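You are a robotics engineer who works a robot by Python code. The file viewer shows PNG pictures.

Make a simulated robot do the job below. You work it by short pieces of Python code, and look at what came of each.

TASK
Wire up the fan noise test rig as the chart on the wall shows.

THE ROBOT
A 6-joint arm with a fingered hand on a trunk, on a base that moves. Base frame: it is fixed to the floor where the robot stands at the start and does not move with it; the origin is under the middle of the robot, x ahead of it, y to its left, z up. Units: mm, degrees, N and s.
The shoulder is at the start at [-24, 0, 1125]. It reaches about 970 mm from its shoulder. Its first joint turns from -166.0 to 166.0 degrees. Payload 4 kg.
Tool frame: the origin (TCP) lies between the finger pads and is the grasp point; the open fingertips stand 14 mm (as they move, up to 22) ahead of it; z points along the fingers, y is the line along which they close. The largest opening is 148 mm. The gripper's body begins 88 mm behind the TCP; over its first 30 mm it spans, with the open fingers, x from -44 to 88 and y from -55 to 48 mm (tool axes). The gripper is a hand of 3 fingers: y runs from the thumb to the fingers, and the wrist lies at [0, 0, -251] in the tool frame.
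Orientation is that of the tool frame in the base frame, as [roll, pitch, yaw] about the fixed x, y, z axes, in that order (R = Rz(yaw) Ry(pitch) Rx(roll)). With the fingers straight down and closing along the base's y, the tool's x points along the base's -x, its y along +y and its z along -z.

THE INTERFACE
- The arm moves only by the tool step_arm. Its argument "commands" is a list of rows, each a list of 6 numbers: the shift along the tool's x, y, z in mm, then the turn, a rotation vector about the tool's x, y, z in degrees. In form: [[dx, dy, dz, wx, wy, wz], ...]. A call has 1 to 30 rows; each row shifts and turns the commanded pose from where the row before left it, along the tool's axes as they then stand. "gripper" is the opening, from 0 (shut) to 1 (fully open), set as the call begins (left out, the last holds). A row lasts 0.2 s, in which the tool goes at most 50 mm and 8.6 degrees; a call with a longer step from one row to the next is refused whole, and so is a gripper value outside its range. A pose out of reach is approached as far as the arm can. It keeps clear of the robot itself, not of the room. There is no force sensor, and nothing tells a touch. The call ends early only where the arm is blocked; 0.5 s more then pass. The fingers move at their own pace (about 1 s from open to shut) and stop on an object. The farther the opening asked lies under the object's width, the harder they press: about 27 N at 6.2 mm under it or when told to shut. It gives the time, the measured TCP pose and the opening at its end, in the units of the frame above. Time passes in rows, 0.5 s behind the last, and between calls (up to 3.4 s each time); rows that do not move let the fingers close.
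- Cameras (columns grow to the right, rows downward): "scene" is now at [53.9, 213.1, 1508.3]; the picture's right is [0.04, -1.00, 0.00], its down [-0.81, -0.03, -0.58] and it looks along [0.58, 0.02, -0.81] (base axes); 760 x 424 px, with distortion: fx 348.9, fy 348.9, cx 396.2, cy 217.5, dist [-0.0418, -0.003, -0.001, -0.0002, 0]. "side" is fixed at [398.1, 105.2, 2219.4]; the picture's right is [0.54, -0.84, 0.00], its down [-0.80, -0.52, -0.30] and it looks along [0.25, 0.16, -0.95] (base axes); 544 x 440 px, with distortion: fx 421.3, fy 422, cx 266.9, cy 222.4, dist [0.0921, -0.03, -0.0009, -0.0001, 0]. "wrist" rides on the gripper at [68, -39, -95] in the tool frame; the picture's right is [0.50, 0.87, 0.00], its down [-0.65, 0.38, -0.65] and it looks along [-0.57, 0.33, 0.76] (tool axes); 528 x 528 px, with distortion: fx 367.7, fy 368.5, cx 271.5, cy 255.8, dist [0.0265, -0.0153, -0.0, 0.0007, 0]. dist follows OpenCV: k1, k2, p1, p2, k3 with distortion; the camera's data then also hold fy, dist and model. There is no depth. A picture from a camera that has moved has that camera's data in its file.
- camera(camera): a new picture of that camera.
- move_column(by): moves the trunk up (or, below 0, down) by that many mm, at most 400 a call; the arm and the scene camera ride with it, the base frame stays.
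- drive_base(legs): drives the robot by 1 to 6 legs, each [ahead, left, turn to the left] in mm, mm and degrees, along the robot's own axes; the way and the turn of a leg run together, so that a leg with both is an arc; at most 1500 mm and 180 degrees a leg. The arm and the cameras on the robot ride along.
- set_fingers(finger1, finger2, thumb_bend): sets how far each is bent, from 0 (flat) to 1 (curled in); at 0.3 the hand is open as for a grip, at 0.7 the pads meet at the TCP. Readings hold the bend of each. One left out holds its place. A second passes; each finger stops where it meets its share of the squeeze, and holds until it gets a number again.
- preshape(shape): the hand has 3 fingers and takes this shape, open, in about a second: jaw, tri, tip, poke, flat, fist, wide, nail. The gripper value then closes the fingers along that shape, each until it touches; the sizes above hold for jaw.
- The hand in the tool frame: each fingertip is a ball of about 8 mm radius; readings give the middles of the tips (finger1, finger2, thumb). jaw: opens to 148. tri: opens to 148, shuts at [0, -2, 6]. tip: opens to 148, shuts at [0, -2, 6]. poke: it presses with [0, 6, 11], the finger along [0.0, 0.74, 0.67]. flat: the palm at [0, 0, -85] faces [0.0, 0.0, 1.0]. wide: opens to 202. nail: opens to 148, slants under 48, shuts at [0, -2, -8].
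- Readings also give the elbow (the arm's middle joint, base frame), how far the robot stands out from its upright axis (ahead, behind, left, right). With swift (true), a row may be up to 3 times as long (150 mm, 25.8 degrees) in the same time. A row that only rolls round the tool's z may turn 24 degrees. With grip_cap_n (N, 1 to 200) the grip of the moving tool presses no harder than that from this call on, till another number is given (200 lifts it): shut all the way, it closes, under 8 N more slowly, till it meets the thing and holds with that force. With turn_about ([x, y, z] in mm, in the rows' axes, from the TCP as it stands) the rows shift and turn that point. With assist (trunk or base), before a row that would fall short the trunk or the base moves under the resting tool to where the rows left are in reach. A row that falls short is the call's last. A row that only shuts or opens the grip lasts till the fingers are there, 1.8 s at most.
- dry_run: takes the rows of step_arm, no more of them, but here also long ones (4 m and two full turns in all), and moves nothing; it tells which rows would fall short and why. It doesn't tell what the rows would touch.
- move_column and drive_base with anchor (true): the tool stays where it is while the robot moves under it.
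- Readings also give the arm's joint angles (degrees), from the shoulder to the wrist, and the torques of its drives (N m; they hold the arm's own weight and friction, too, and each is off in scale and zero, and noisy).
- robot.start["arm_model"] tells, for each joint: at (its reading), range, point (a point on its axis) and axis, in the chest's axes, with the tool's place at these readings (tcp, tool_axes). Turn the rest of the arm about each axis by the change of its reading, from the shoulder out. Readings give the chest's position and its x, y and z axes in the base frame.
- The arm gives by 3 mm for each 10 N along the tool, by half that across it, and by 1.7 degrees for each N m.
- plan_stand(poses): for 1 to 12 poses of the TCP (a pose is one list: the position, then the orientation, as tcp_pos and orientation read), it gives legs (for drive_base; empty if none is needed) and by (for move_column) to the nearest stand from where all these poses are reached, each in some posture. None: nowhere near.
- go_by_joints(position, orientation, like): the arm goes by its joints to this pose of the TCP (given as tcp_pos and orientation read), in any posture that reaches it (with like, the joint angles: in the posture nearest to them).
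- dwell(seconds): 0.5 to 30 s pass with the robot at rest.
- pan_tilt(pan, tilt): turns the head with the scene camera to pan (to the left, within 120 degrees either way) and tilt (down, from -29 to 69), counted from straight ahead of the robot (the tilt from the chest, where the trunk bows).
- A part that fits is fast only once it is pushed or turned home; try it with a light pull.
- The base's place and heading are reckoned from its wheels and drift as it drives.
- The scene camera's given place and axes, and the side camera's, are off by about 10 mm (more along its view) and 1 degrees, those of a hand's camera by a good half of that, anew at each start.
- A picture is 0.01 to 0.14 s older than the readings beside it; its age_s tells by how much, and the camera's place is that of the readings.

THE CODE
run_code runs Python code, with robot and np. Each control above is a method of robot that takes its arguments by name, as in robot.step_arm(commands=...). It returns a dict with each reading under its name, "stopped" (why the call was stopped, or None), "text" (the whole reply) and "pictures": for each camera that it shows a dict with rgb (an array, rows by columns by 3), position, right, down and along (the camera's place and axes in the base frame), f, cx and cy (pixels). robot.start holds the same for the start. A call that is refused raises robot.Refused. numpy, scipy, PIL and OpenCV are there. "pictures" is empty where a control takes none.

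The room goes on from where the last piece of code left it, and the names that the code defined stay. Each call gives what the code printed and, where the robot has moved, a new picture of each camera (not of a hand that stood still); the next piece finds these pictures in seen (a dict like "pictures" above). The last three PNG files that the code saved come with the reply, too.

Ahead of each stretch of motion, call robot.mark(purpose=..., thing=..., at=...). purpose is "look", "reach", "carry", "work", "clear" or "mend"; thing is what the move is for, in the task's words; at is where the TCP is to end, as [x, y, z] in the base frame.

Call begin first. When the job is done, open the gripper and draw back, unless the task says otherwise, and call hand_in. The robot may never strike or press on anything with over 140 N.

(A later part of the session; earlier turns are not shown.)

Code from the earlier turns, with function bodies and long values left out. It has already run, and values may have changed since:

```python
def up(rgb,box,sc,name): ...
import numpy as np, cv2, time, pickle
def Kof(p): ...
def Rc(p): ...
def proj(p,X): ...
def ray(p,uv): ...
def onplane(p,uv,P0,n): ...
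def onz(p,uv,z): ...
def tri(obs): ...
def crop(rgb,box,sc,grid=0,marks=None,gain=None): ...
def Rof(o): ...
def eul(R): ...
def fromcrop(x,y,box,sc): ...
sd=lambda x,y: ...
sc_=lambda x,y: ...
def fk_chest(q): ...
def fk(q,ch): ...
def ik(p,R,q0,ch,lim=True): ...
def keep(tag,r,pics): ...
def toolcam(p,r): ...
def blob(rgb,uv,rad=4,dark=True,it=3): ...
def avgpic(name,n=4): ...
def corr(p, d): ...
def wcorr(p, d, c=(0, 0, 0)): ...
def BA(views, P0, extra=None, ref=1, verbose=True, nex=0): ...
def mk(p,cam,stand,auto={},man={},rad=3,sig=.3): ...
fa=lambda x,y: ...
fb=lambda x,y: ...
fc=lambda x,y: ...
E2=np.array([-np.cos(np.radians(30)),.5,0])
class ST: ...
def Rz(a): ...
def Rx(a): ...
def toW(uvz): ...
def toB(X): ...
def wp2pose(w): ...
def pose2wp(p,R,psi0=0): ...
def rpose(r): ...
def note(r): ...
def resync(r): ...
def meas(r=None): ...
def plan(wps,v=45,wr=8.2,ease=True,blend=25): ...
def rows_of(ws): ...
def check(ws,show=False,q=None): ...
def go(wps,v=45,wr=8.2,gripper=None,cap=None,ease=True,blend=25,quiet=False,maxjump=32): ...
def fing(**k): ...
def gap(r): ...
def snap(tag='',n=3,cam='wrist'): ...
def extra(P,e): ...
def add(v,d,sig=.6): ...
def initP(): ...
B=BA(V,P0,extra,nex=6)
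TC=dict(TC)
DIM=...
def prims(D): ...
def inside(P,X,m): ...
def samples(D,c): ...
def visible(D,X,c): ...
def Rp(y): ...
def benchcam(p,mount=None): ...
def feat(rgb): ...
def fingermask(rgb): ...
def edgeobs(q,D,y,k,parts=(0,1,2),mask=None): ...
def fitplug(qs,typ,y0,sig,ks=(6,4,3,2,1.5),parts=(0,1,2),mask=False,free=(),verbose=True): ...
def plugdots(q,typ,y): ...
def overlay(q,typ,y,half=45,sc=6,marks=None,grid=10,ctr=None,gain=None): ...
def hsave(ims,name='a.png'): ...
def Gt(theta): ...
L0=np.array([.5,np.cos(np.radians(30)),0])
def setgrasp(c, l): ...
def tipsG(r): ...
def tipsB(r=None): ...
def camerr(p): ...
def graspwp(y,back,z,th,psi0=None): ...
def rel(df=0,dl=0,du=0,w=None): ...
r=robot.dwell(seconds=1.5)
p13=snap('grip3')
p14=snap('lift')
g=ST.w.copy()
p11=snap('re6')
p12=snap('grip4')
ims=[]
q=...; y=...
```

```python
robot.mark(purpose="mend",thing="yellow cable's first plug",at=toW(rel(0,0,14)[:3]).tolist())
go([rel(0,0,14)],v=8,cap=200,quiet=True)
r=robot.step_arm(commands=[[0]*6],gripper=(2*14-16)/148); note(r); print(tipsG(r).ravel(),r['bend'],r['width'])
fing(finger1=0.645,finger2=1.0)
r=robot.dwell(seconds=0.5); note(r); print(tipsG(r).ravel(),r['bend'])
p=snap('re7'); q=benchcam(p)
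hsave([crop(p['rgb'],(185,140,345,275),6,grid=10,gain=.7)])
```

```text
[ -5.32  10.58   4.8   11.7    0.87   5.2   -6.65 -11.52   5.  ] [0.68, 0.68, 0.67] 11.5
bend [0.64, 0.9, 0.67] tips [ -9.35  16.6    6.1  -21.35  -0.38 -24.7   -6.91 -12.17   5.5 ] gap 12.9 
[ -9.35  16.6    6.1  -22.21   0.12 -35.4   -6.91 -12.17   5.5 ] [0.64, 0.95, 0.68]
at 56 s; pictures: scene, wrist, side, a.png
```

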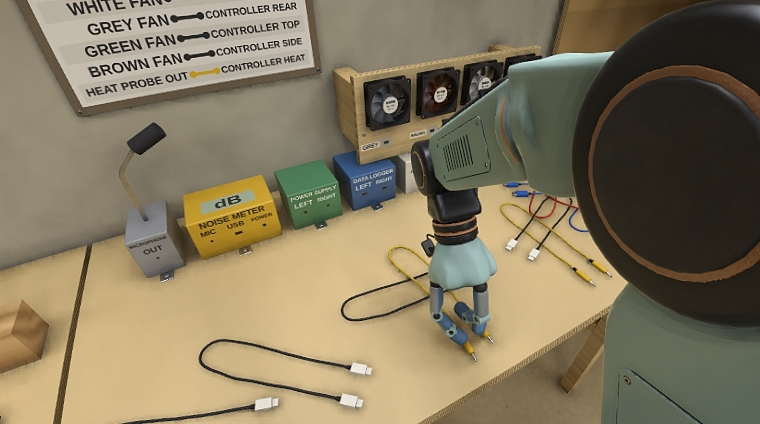

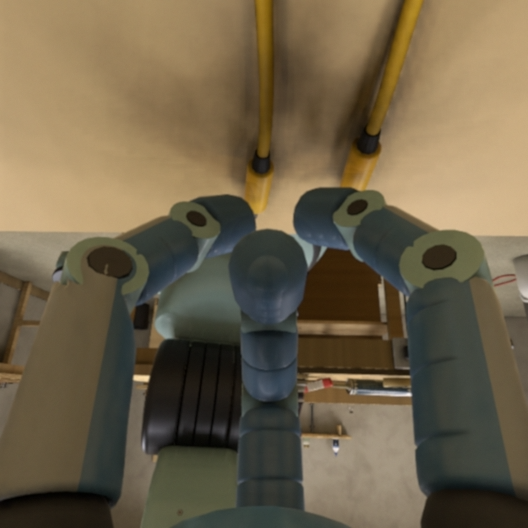

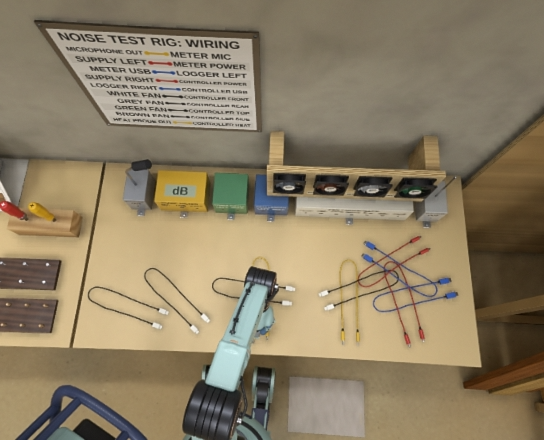

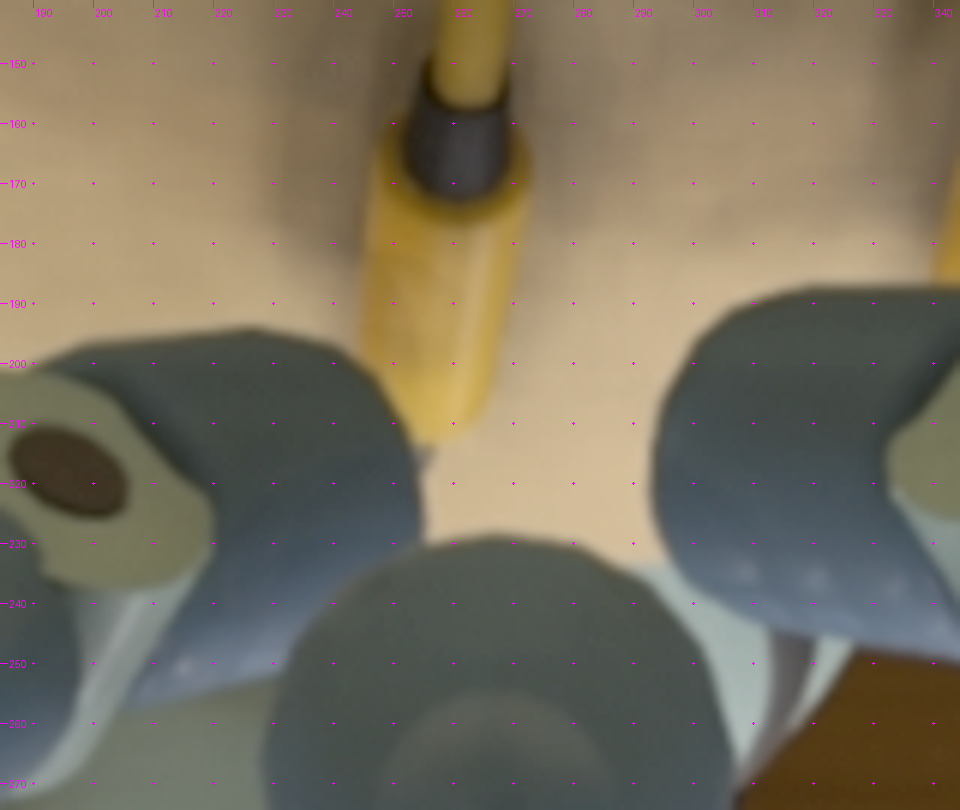

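```python
libg=r'''
CAMT=np.array([67.9,-39.,-95.3])
def predcam(w):
    p,R=wp2pose(w); q=dict(TC); q['position']=p+R@CAMT
    for k in('right','down','along'): q[k]=R@TC[k]
    return benchcam(q)
def camerr(p): return (toB(p['position'])-toB(ST.p+ST.R@CAMT))
def rel(df=0,dl=0,du=0,w=None):
    w=(ST.w if w is None else w).copy(); w[:3]+=Rz(w[3])@np.array([df,dl,du]); return w
def graspwp(y,back,z,th,psi0=None,px=None):
    a=np.radians(y[3]); psi=y[3]; psi0=ST.w[3] if psi0 is None else psi0; psi+=360*round((psi0-psi)/360)
    g=np.array([y[0]-back*np.cos(a),y[1]-back*np.sin(a),z,psi,th,0])
    if px is not None:
        X=y[:3]-(back+3)*Rp(y)[:,0]
        for _ in range(3): g=rel(0,(proj(predcam(g),X)[0,0]-px)/2.95,0,g)
    return g
def half(typ): D=DIM[typ]; return D['R'] if D['kind']=='r' else D['H']/2
def guess(q,typ,front,rear):
    X=onz(q,[front,rear],ST.zt+half(typ)); d=X[0]-X[1]; m=X.mean(0)+d/np.linalg.norm(d)*DIM[typ]['L']/2
    return np.r_[m,np.degrees(np.arctan2(d[1],d[0])),0,0]
def fittable(q,typ,y,s=3,**k):
    y=np.array(y,float);y[2]=ST.zt+half(typ);y[4:]=0
    return fitplug(q,typ,y,[s,s,.35,6,.4,.01 if DIM[typ]['kind']=='r' else 1],mask=k.pop('mask',True),**k)
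'''
open('libg.py','w').write(libg); exec(libg); ST.zt=857.6
y=fittable(q,'y',guess(q,'y',(256,204),(260.5,163)))
setgrasp([-6.8,0,5.8],[0.5,24,0.4])
g=graspwp(y,17,868.3,28,px=268.5); print(ST.w,g)
robot.mark(purpose="reach",thing="yellow cable's first plug",at=toW(g[:3]).tolist())
go([g+[0,0,7,0,0,0],g],v=6); print(tipsG(ST.r).ravel(),ST.r['bend'],ST.r['joint torques'])
p11=snap('re8'); print(camerr(p11))
fing(finger1=0.685)
p12=snap('grip5'); print(camerr(p12),ST.r['joint torques'])
ims=[]
for p in (p11,p12):
    q=benchcam(p); y=fittable(q,'y',y); ims.append(overlay(q,'y',y,(60,50),6,gain=.7,ctr=(265,225)))
hsave(ims)
```

```text
fit y [450.53 -61.67 863.59 171.45  -0.02  -0.  ] +- [1.75 0.24 1.1  0.46 0.38 0.01] n [87] med 0.26 
[ 466.37  -68.1   884.36 -183.82   27.98   -2.24] [ 467.41  -63.7   868.3  -188.55   28.      0.  ]
t 57.1 5 rows; at [ 467.41  -63.7   868.3  -188.55   28.      0.  ] err [ 1.17  0.75  2.08  0.33  0.1  -0.12] q [12.3, 5.6, 0.0, 111.3, -0.7, 78.6, 113.5]
[ -8.09  16.79   6.3  -21.1    0.06 -45.4   -6.91 -12.17   5.5 ] [0.65, 1.0, 0.35] [0.13, -12.04, 0.51, -4.98, 0.44, 0.11, -0.04]
[ 1.16 -0.08  1.69]
bend [0.66, 1.0, 0.35] tips [ -7.14  14.63   5.5  -21.1    0.06 -45.4   -6.91 -12.17   5.5 ] gap 10.8 
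[0.64 1.39 0.29] [0.89, -12.74, 0.6, -5.35, 0.0, 0.14, -0.07]
fit y [448.5  -61.97 862.39 172.09  -0.08  -0.  ] +- [1.21 0.21 0.53 0.37 0.37 0.01] n [95] med 0.27 
fit y [448.36 -60.17 862.32 172.5   -0.06  -0.  ] +- [0.88 0.18 0.37 0.36 0.35 0.01] n [96] med 0.21
at 59 s; pictures: scene, wrist, side, a.png
```

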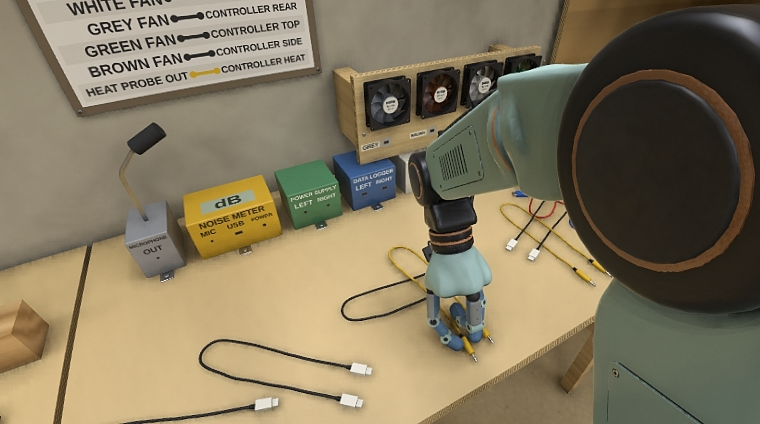

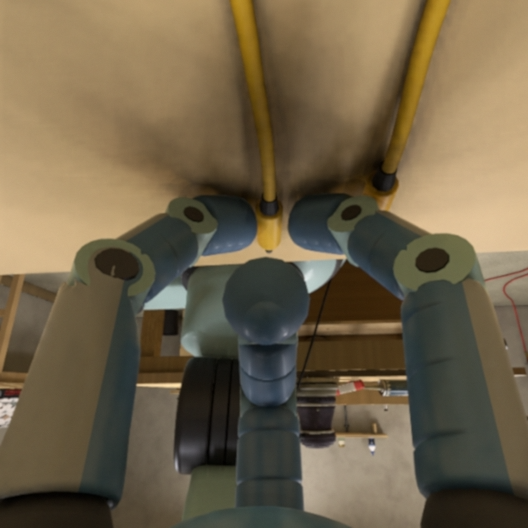

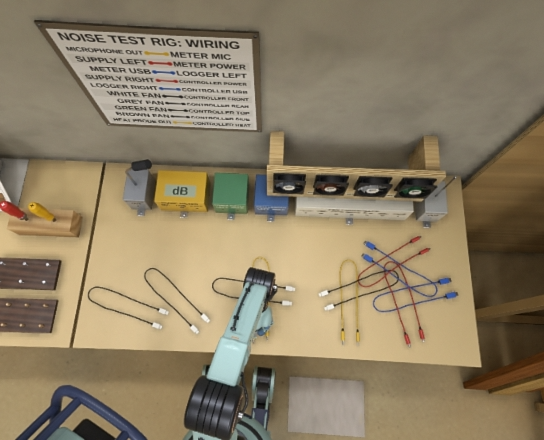

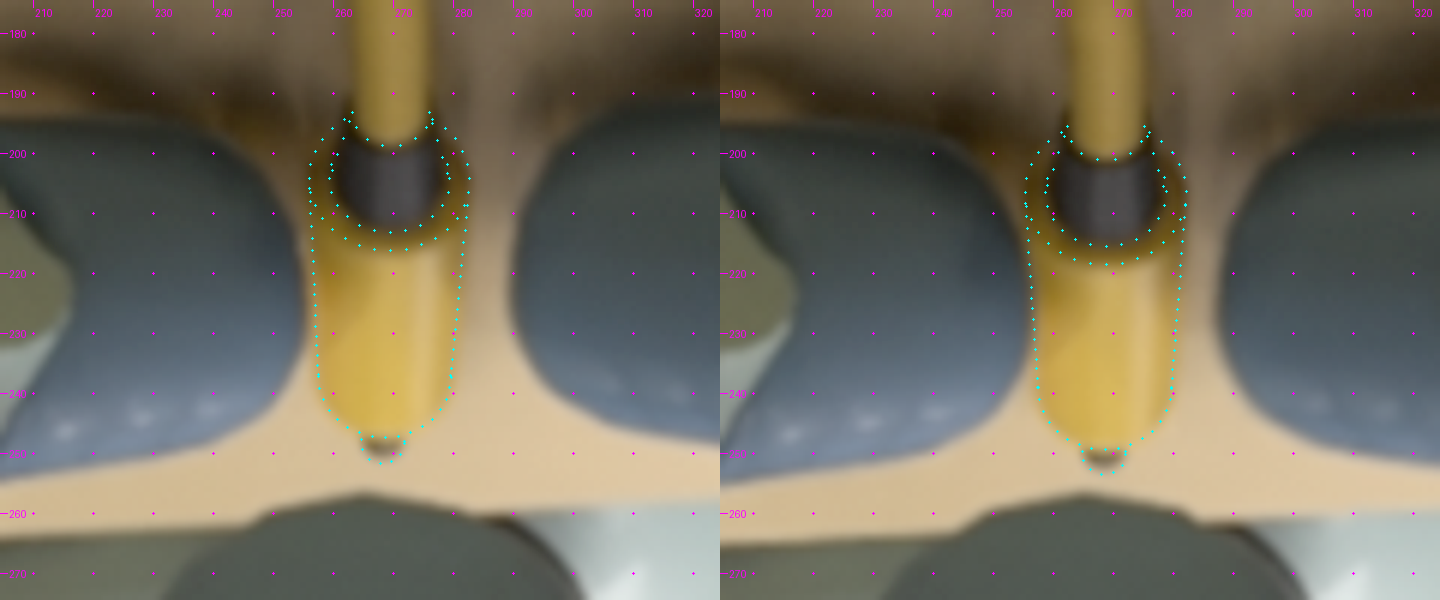

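```python
fing(finger1=0.685)
p12=snap('grip6'); print(camerr(p12),ST.r['joint torques'],ST.r['text'][:300])
q=benchcam(p12); y=fittable(q,'y',y); hsave([overlay(q,'y',y,(60,50),6,gain=.7,ctr=(265,225))])
```

```text
bend [0.67, 1.0, 0.35] tips [ -6.12  10.81   6.2  -21.1    0.06 -45.4   -6.91 -12.17   5.5 ] gap 7.0 
[0.72 1.34 0.39] [0.68, -12.81, 0.66, -5.41, 0.02, 0.05, -0.01] time: 60.1
tcp_pos: [431.7, 184.4, 879.0]
orientation: [164.9, 24.1, -9.2]
width: 8.8
shape: fingers
bend: [0.67, 1.0, 0.35]
fingertips: [[10.7, 6.3, 6.2], [18.3, -10.5, -45.4], [-0.1, -14.0, 5.5]]
joint angles: [12.3, 5.7, 0.0, 111.4, -0.6, 78.6, 113.4]
joint torques: [0.68, -12.81, 0.66, -5.41, 0.
fit y [448.29 -60.13 862.26 173.6   -0.11  -0.  ] +- [0.84 0.22 0.33 0.45 0.39 0.01] n [76] med 0.33
at 60 s; pictures: scene, wrist, side, a.png
```

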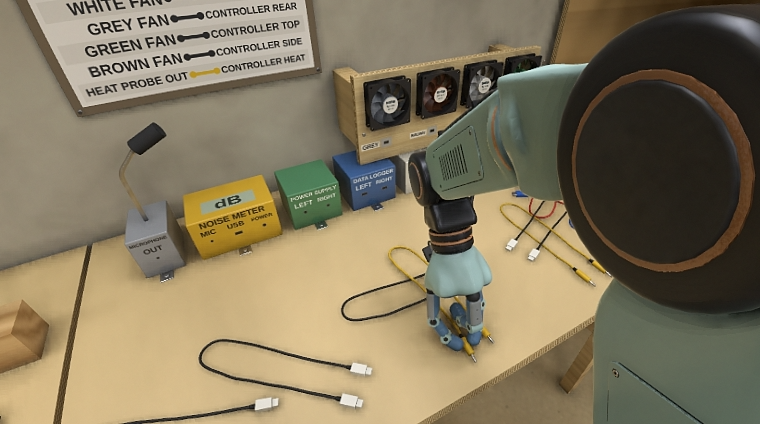

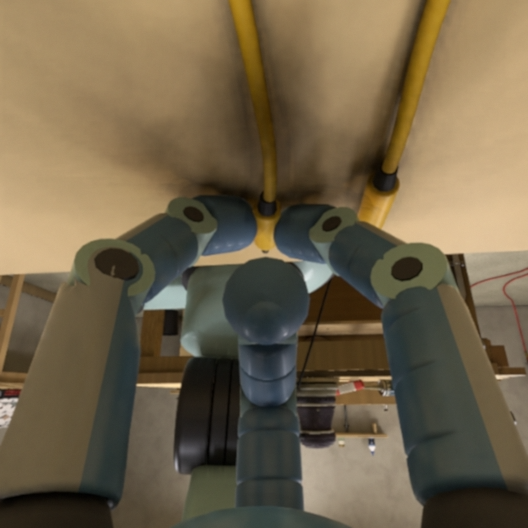

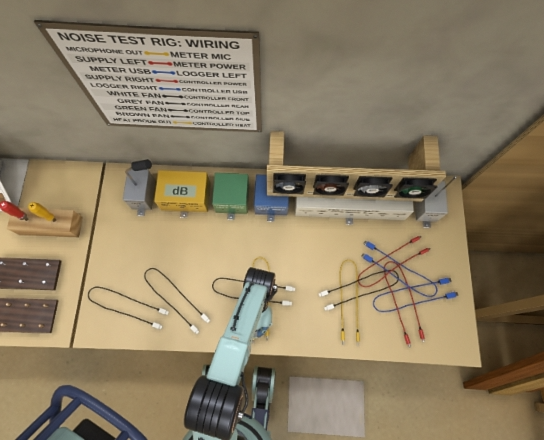

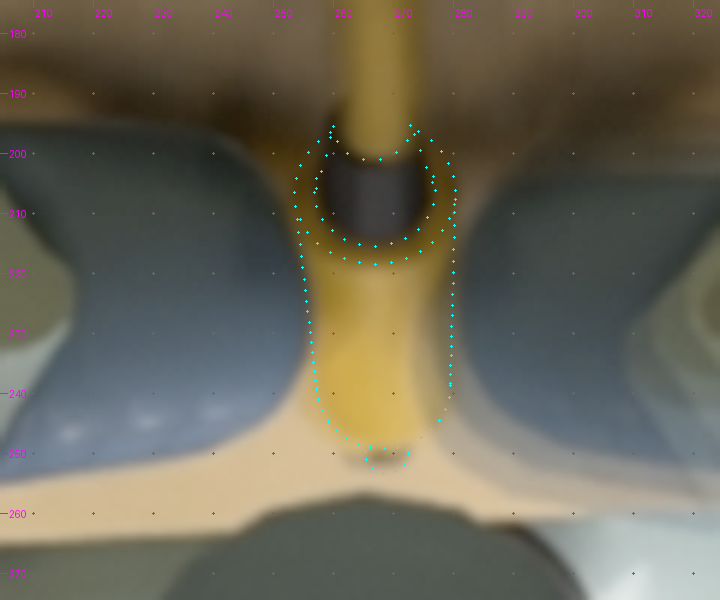

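```python
pa=snap('grip7',n=1)
r=robot.dwell(seconds=0.5); note(r); print(tipsG(r).ravel(),r['bend'])
pb=snap('grip8',n=1)
robot.mark(purpose="carry",thing="yellow cable's first plug",at=toW(rel(0,0,12)[:3]).tolist())
go([rel(0,0,12)],v=5); print(tipsG(ST.r).ravel(),ST.r['bend'])
pc=snap('lift',n=1)
hsave([crop(p['rgb'],(220,165,315,270),5,grid=10,gain=.7) for p in (pa,pb,pc)])
```

```text
[-10.15  10.82   3.7  -21.1    0.06 -45.4   -6.91 -12.17   5.5 ] [0.68, 1.0, 0.35]
t 62.0 4 rows; at [ 467.41  -63.7   880.3  -188.55   28.      0.  ] err [-0.25  0.31  0.48  0.19  0.06 -0.2 ] q [12.5, 4.7, 0.0, 110.7, -0.7, 80.3, 113.2]
[ -4.88   9.75   5.1  -21.1    0.06 -45.4   -6.91 -12.17   5.5 ] [0.69, 1.0, 0.35]
at 62 s; pictures: scene, wrist, side, a.png
```

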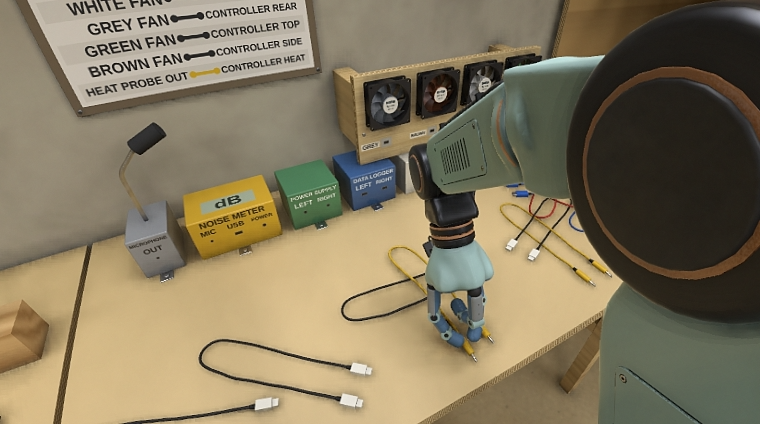

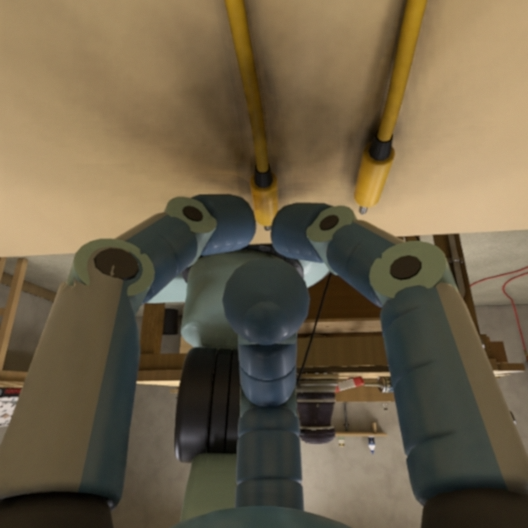

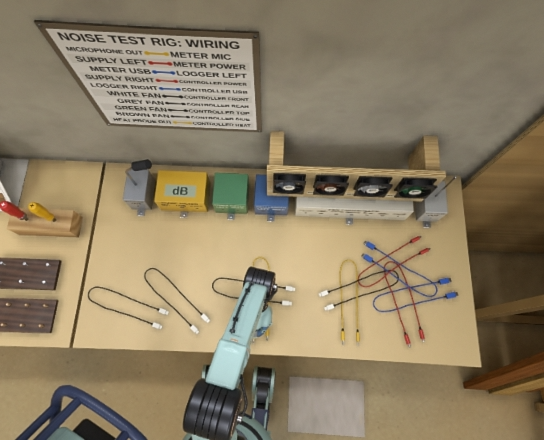

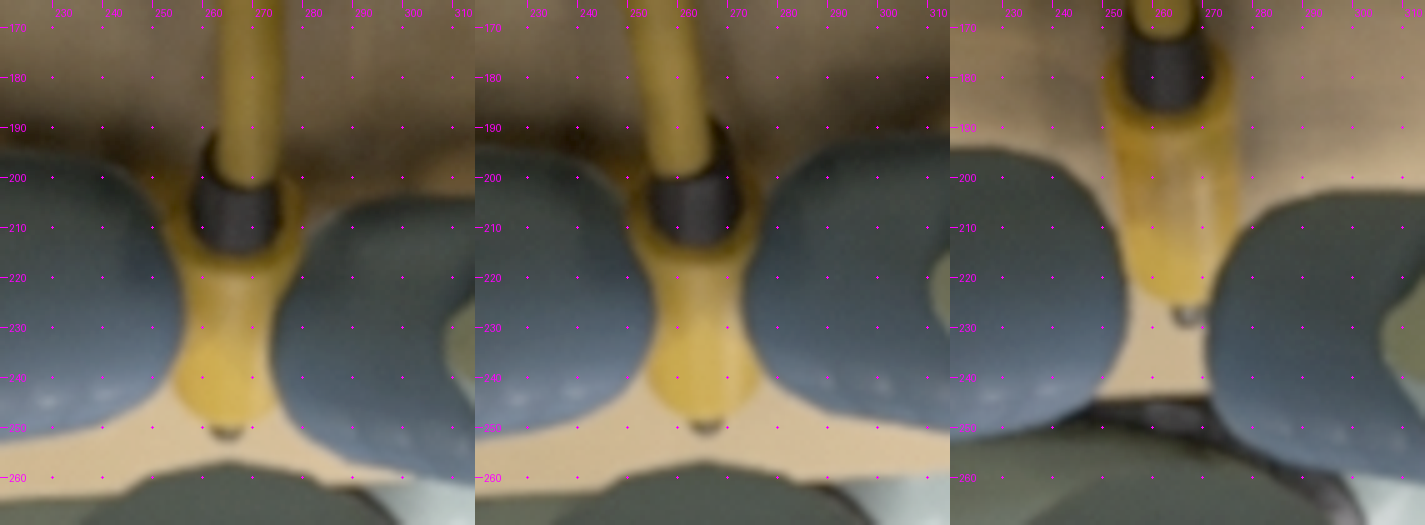

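```python
ps=avgpic('scene',6); qs_=benchcam(ps,B['mount']['scene'])
q=benchcam(pc); y=fittable(q,'y',y)
T=tipsB(); print(T)
pd=avgpic('side',6); qd=benchcam(pd,B['mount']['side'])
a=overlay(qs_,'y',y,(40,40),10,marks=proj(qs_,T),ctr=(465,335)); b=crop(ps['rgb'],(425,295,505,375),10,grid=10)
hsave([a,b])
```

```text
fit y [449.02 -61.11 865.21 174.25  -0.12   0.  ] +- [1.64 0.31 0.91 0.47 0.44 0.01] n [93] med 0.36 
[[464.86 -73.19 881.87]
 [503.81 -68.06 918.8 ]
 [469.14 -51.64 880.45]]
at 62 s; pictures: a.png
```

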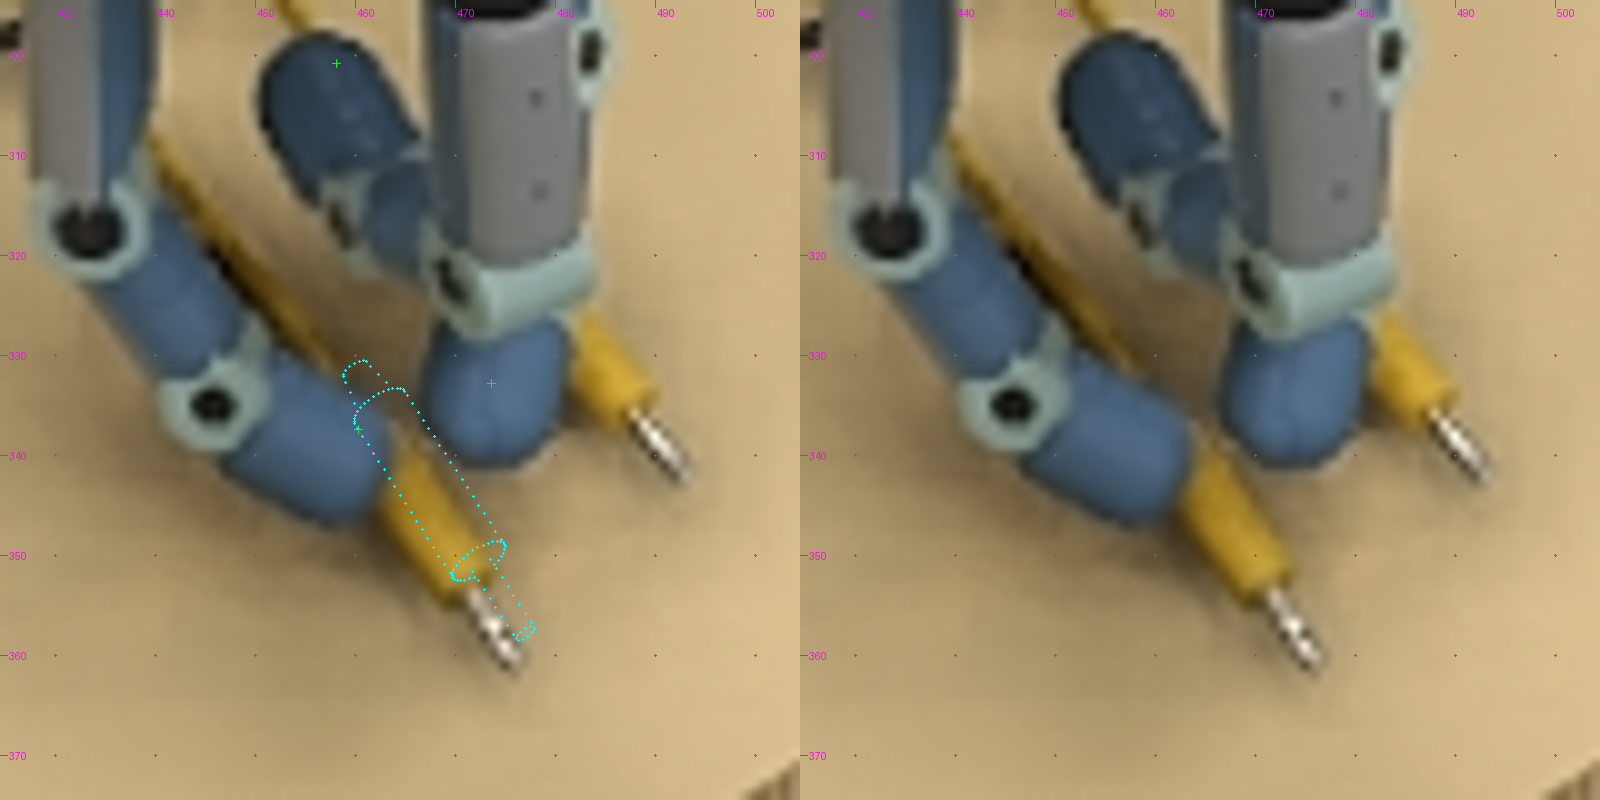

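```python
robot.mark(purpose="mend",thing="yellow cable's first plug",at=toW(rel(0,0,-11)[:3]).tolist())
fing(finger1=0.662)
p=snap('re9',n=2); q=benchcam(p); y=fittable(q,'y',y)
g=graspwp(y,16,869.2,28,px=268); print(ST.w,g)
go([g],v=5); print(tipsG(ST.r).ravel(),ST.r['bend'],ST.r['joint torques'])
pa=snap('re10',n=2); print(camerr(pa))
fing(finger1=0.697)
pb=snap('grip9',n=1)
r=robot.dwell(seconds=0.5); note(r); print(tipsG(r).ravel(),r['bend'],r['joint torques'])
pc=snap('grip10',n=1); print(camerr(pc))
hsave([crop(p['rgb'],(220,175,315,270),5,grid=10,gain=.7) for p in (pa,pb,pc)])
```

```text
bend [0.66, 1.0, 0.35] tips [ -7.44  13.3    4.9  -21.1    0.06 -45.4   -6.91 -12.17   5.5 ] gap 9.5 
fit y [449.35 -60.64 864.77 174.5   -0.03  -0.  ] +- [1.47 0.24 0.82 0.39 0.36 0.01] n [95] med 0.26 
[ 467.41  -63.7   880.3  -188.55   28.      0.  ] [ 465.3   -61.84  869.2  -185.5    28.      0.  ]
t 63.9 4 rows; at [ 465.3   -61.84  869.2  -185.5    28.      0.  ] err [ 0.55  1.39  0.6  -0.05 -0.2  -0.04] q [11.2, 4.9, 0.0, 112.3, -1.8, 78.0, 112.3]
[ -7.44  13.3    4.9  -21.1    0.06 -45.4   -6.91 -12.17   5.5 ] [0.66, 1.0, 0.35] [0.34, -13.38, 0.87, -6.39, 0.17, 0.27, -0.07]
[1.44 1.82 1.49]
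bend [0.7, 1.0, 0.35] tips [ -4.     7.27   5.3  -21.1    0.06 -45.4   -8.27 -13.12   6.  ] gap 4.9 
[ -4.59   6.46   4.1  -21.1    0.06 -45.4   -8.27 -13.12   6.  ] [0.7, 1.0, 0.35] [0.42, -12.82, 0.84, -5.72, 0.18, 0.15, -0.06]
[1.66 1.81 1.99]
at 66 s; pictures: scene, wrist, side, a.png
```

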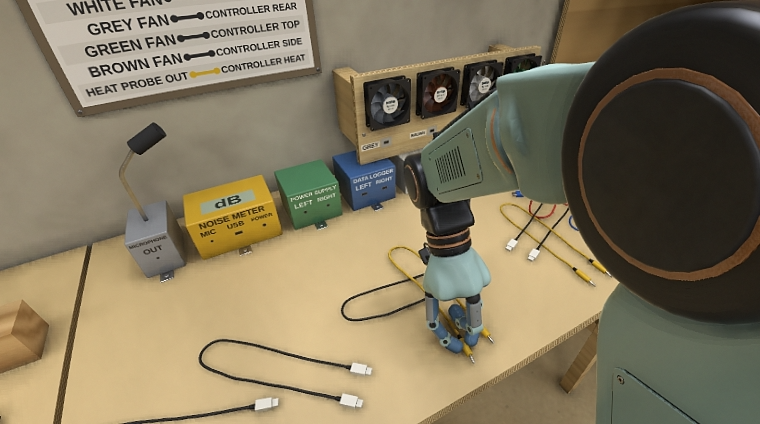

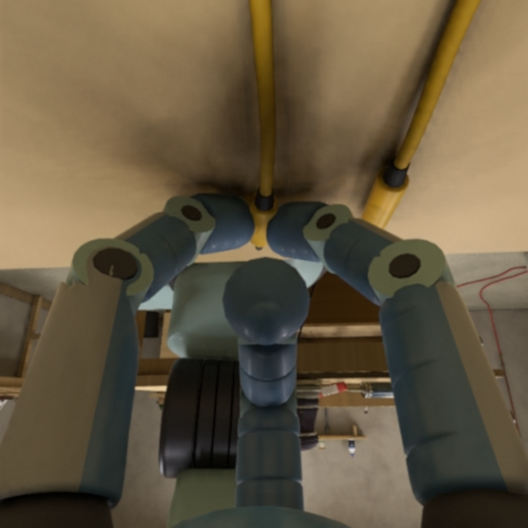

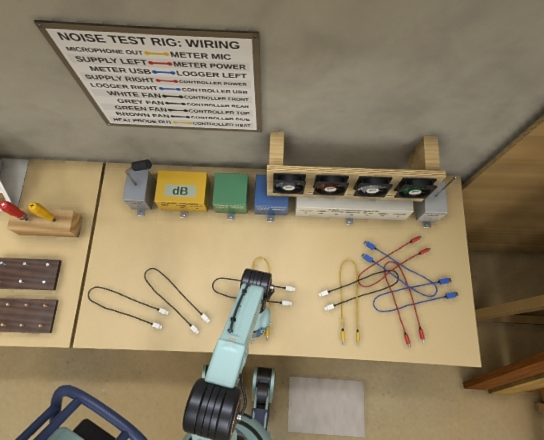

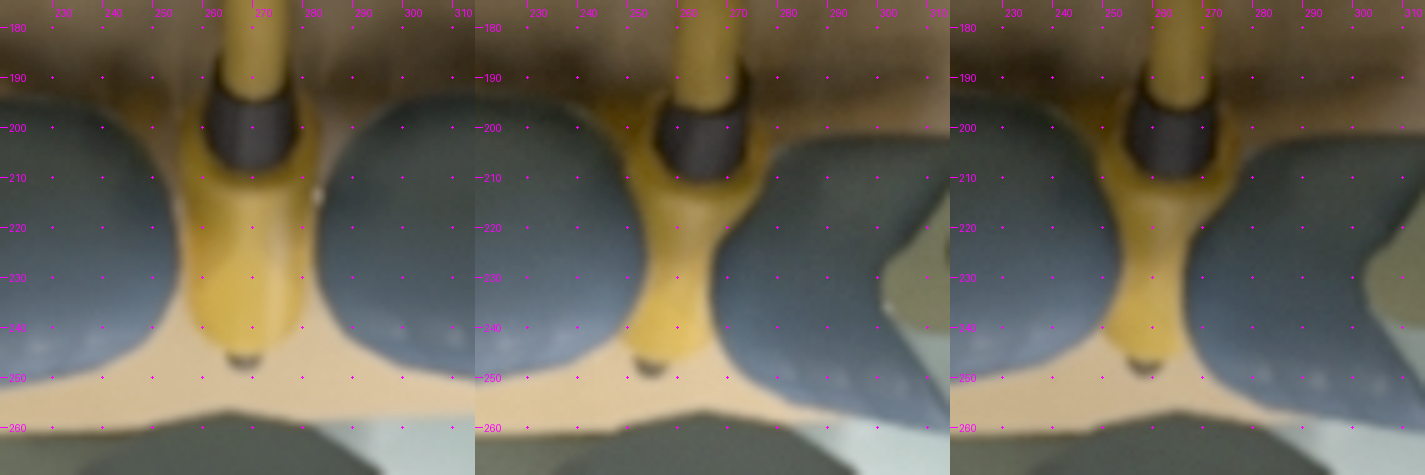

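```python
robot.mark(purpose="carry",thing="yellow cable's first plug",at=toW(rel(0,0,12)[:3]).tolist())
go([rel(0,0,12)],v=5); print(tipsG(ST.r).ravel(),ST.r['bend'])
pd=snap('lift',n=1)
hsave([crop(p['rgb'],(220,165,315,270),5,grid=10,gain=.7) for p in (pc,pd)])
```

```text
t 66.7 4 rows; at [ 465.3   -61.84  881.2  -185.5    28.      0.  ] err [ 0.7   0.83 -0.8  -0.05 -0.28  0.01] q [11.2, 4.0, 0.0, 111.4, -1.8, 79.7, 112.2]
[ -3.9    9.64   7.5  -21.1    0.06 -45.4   -7.1  -13.1    6.3 ] [0.68, 1.0, 0.35]
at 67 s; pictures: scene, wrist, side, a.png
```

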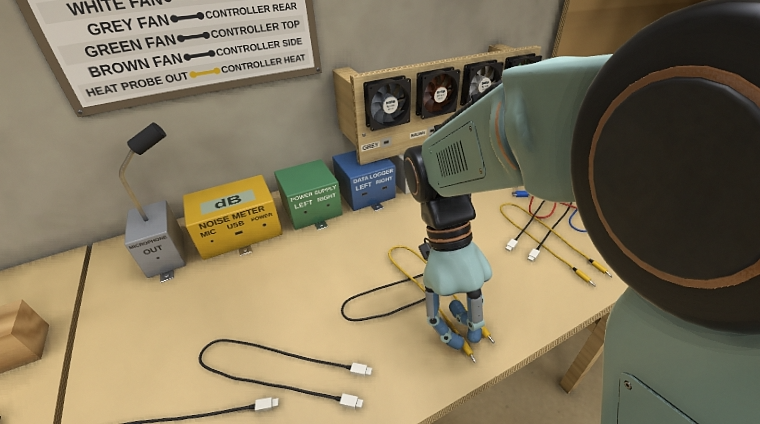

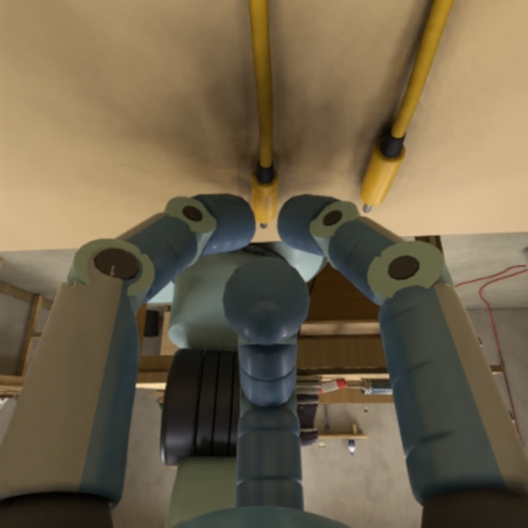

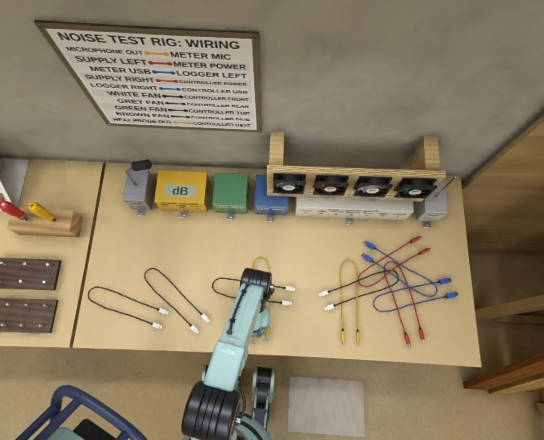

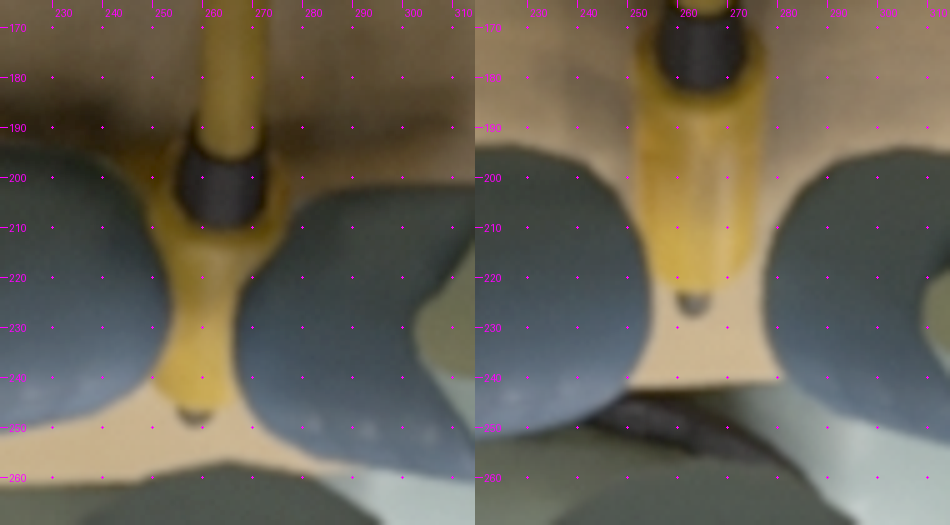

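```python
ps=avgpic('scene',6); qs_=benchcam(ps,B['mount']['scene'])
T=tipsB(); uvT=proj(qs_,T); print(T,uvT)
crop(ps['rgb'],(420,270,505,370),11,grid=10,marks=uvT).save('a.png')
```

```text
[[461.28 -71.23 881.11]
 [501.88 -64.27 919.7 ]
 [466.25 -48.78 880.55]] [[474.06 335.54]
 [456.93 302.47]
 [459.98 339.8 ]]
at 67 s; pictures: a.png
```

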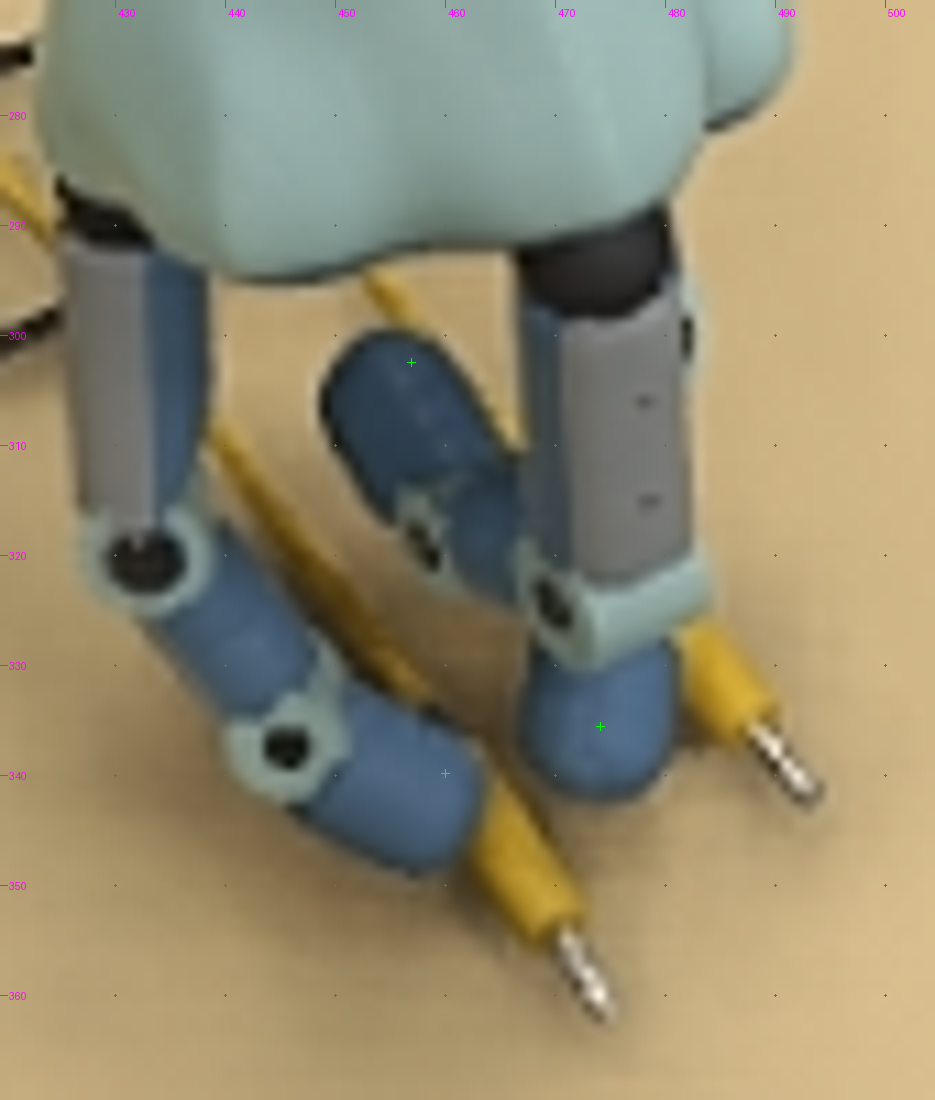

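```python
def scenetool(ps):
    q=corr(ps,B['mount']['scene']); q['position']=ST.R.T@(q['position']-ST.p)
    for k in('right','down','along'): q[k]=ST.R.T@q[k]
    return q
qt=scenetool(ps); off=np.array([1.5,-2.3])
for o in (8,9.5):
    X=onplane(qt,np.array([(469.7,324.3),(458,319)])+off,-L0*o,L0); print('f2',np.c_[X@E2,X[:,2]].ravel())
    X=onplane(qt,np.array([(432.8,320.7),(445.7,337.6)])+off,[-o,0,0],[1,0,0]); print('thumb',np.c_[-X[:,1],X[:,2]].ravel())
```

```text
f2 [ 26.78 -38.22  -5.2  -31.78]
thumb [ 45.18 -38.99  31.52  -8.8 ]
f2 [ 29.52 -40.18  -2.22 -33.79]
thumb [ 44.98 -39.89  31.36  -9.8 ]
at 67 s; pictures: none, as the robot has not moved
```

```python
robot.mark(purpose="mend",thing="yellow cable's first plug",at=toW(rel(0,0,18)[:3]).tolist())
go([rel(0,0,18)],v=20,quiet=True)
r=robot.preshape(shape='nail'); note(r)
r=robot.step_arm(commands=[[0]*6],gripper=(2*19-16)/148); note(r); print(tipsG(r).ravel(),r['bend'],r['width'])
fing(finger2=1.0)
setgrasp([-8,0,-8],[0,1,0]); print(ST.w)
g=graspwp(y,16.5,878,28,px=266); print(g)
robot.mark(purpose="reach",thing="yellow cable's first plug",at=toW(g[:3]).tolist())
go([g],v=12); print(tipsG(ST.r).ravel(),ST.r['bend'],ST.r['joint torques'])
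p=snap('n1',n=2); q=benchcam(p); y=fittable(q,'y',y); print(camerr(p),tipsB())
hsave([overlay(q,'y',y,(100,55),6,marks=proj(q,tipsB()),gain=.7)])
```

```text
[ -8.32  15.19  -8.8   17.53   0.16  -9.1   -9.69 -16.58  -8.7 ] [0.71, 0.71, 0.57] 20.9
bend [0.7, 0.95, 0.57] tips [ -8.92  17.16  -7.7  -15.39  -1.05 -38.1   -9.69 -16.58  -8.7 ] gap 17.8 
[ 472.83  -62.31  910.82 -184.     27.99    0.28]
[ 465.75  -62.45  878.   -185.5    28.      0.  ]
t 74.0 5 rows; at [ 465.75  -62.45  878.   -185.5    28.      0.  ] err [-0.03 -0.94 -0.27  0.25 -0.1   0.19] q [11.8, 4.5, 0.0, 113.6, -1.4, 77.2, 112.7]
[ -8.92  17.16  -7.7  -20.55   0.2  -46.    -9.69 -16.58  -8.7 ] [0.7, 1.0, 0.57] [0.68, -13.46, 0.97, -5.89, 0.11, 0.23, -0.04]
fit y [449.66 -59.02 862.15 174.32   0.04  -0.  ] +- [0.84 0.34 0.37 0.7  0.38 0.01] n [44] med 0.33 
[0.33 1.86 0.22] [[464.77 -79.59 877.3 ]
 [494.52 -65.42 905.66]
 [469.15 -46.12 877.83]]
at 74 s; pictures: scene, wrist, side, a.png
```

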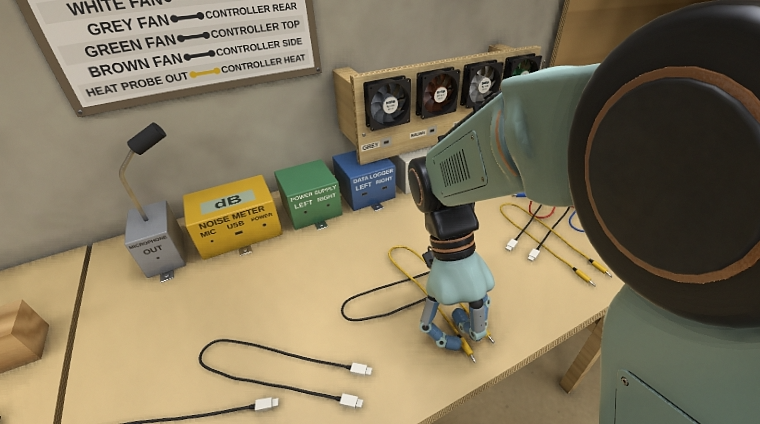

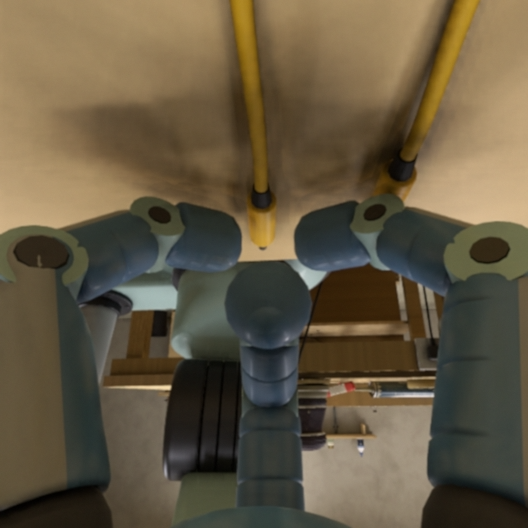

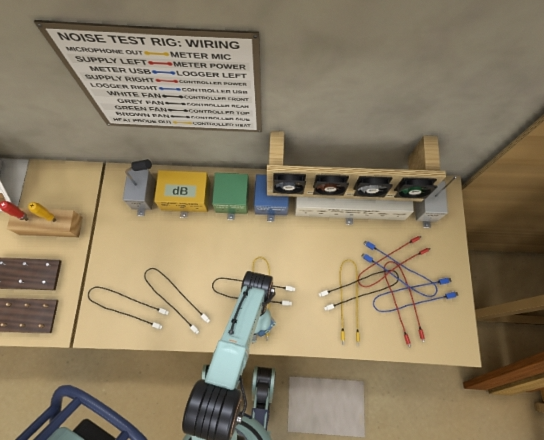

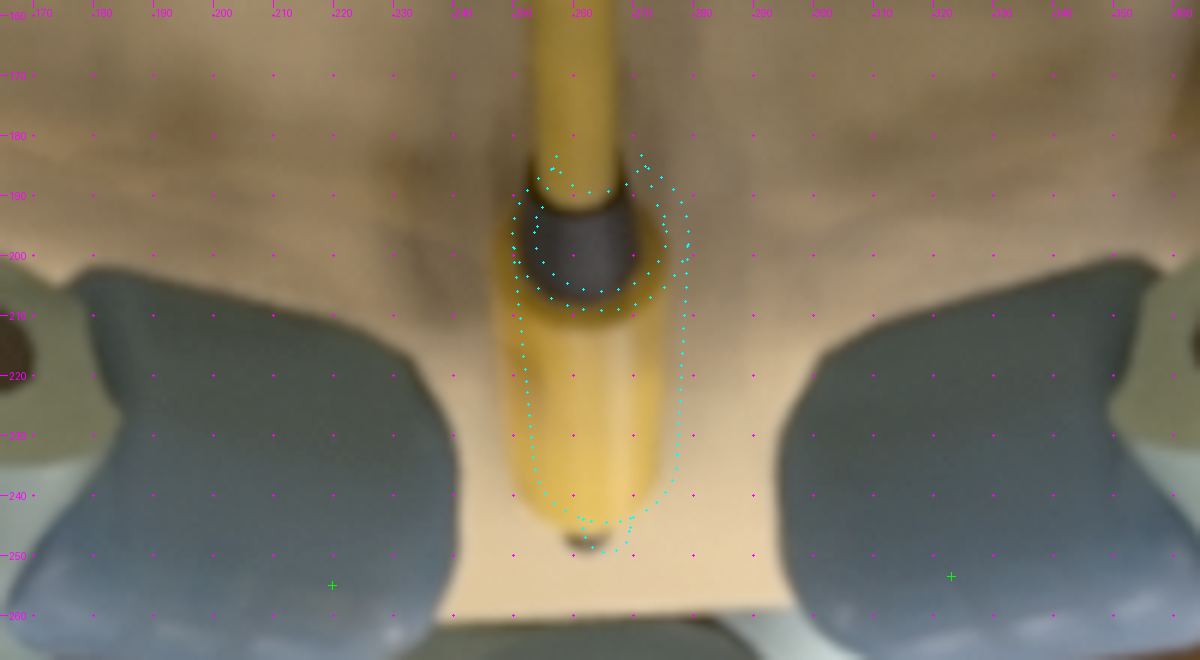

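```python
g=rel(0,-1.9,0); ims=[]
for z in (872.5,870,868.3):
    g[2]=z; go([g],v=5,quiet=True); p=snap('n2',n=1); print(z,camerr(p),tipsG(ST.r).ravel(),ST.r['joint torques'])
    ims.append(crop(p['rgb'],(205,185,325,275),4,grid=10,gain=.7))
    if camerr(p)[2]>2: break
hsave(ims)
```

```text
872.5 [0.27 0.36 1.62] [ -8.92  17.16  -7.7  -20.55   0.2  -46.    -9.69 -16.58  -8.7 ] [0.67, -13.0, 0.8, -6.03, 0.16, 0.36, -0.07]
870 [-0.52  1.18  1.02] [ -8.92  17.16  -7.7  -20.55   0.2  -46.    -9.69 -16.58  -8.7 ] [0.12, -13.2, 0.72, -5.58, 0.07, 0.16, -0.04]
868.3 [0.5  1.15 0.82] [ -8.92  17.16  -7.7  -20.55   0.2  -46.    -9.69 -16.58  -8.7 ] [0.45, -12.76, 0.78, -5.61, 0.14, -0.02, -0.07]
at 76 s; pictures: scene, wrist, side, a.png
```

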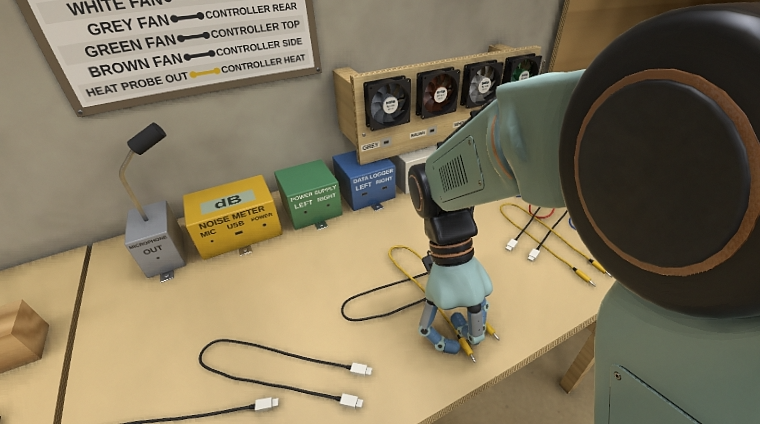

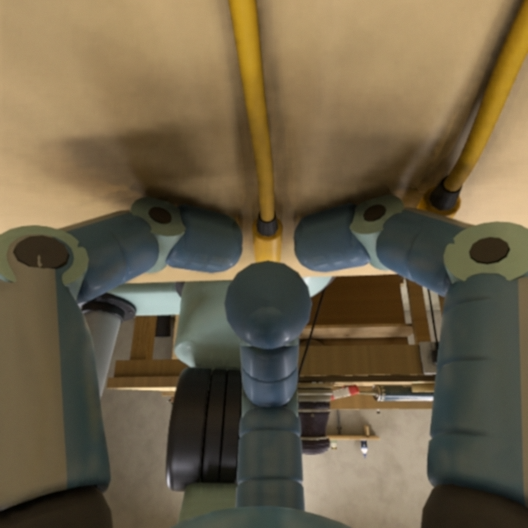

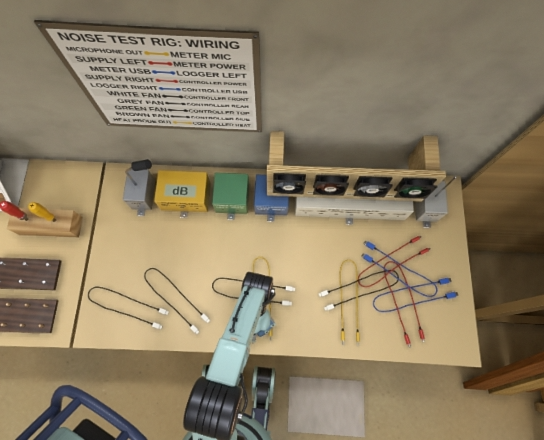

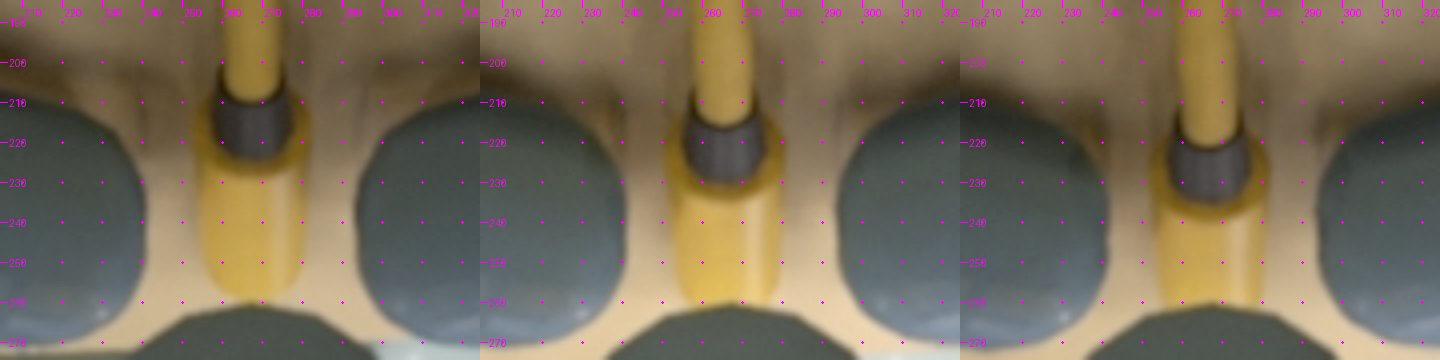

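```python
ims=[]
for z in (866.3,):
    g[2]=z; go([g],v=5,quiet=True); p=snap('n3',n=1); print(z,camerr(p),tipsG(ST.r).ravel(),ST.r['joint torques'])
    ims.append(crop(p['rgb'],(205,185,325,275),4,grid=10,gain=.7))
ps=avgpic('scene',4)
ims.append(crop(ps['rgb'],(420,310,500,370),8,grid=10))
hsave(ims)
```

```text
866.3 [0.69 1.27 2.52] [ -8.94  16.71  -8.9  -20.55   0.2  -46.    -9.89 -15.53  -9.2 ] [0.33, -11.94, 0.93, -5.08, 0.12, -0.4, -0.02]
at 77 s; pictures: scene, wrist, side, a.png
```

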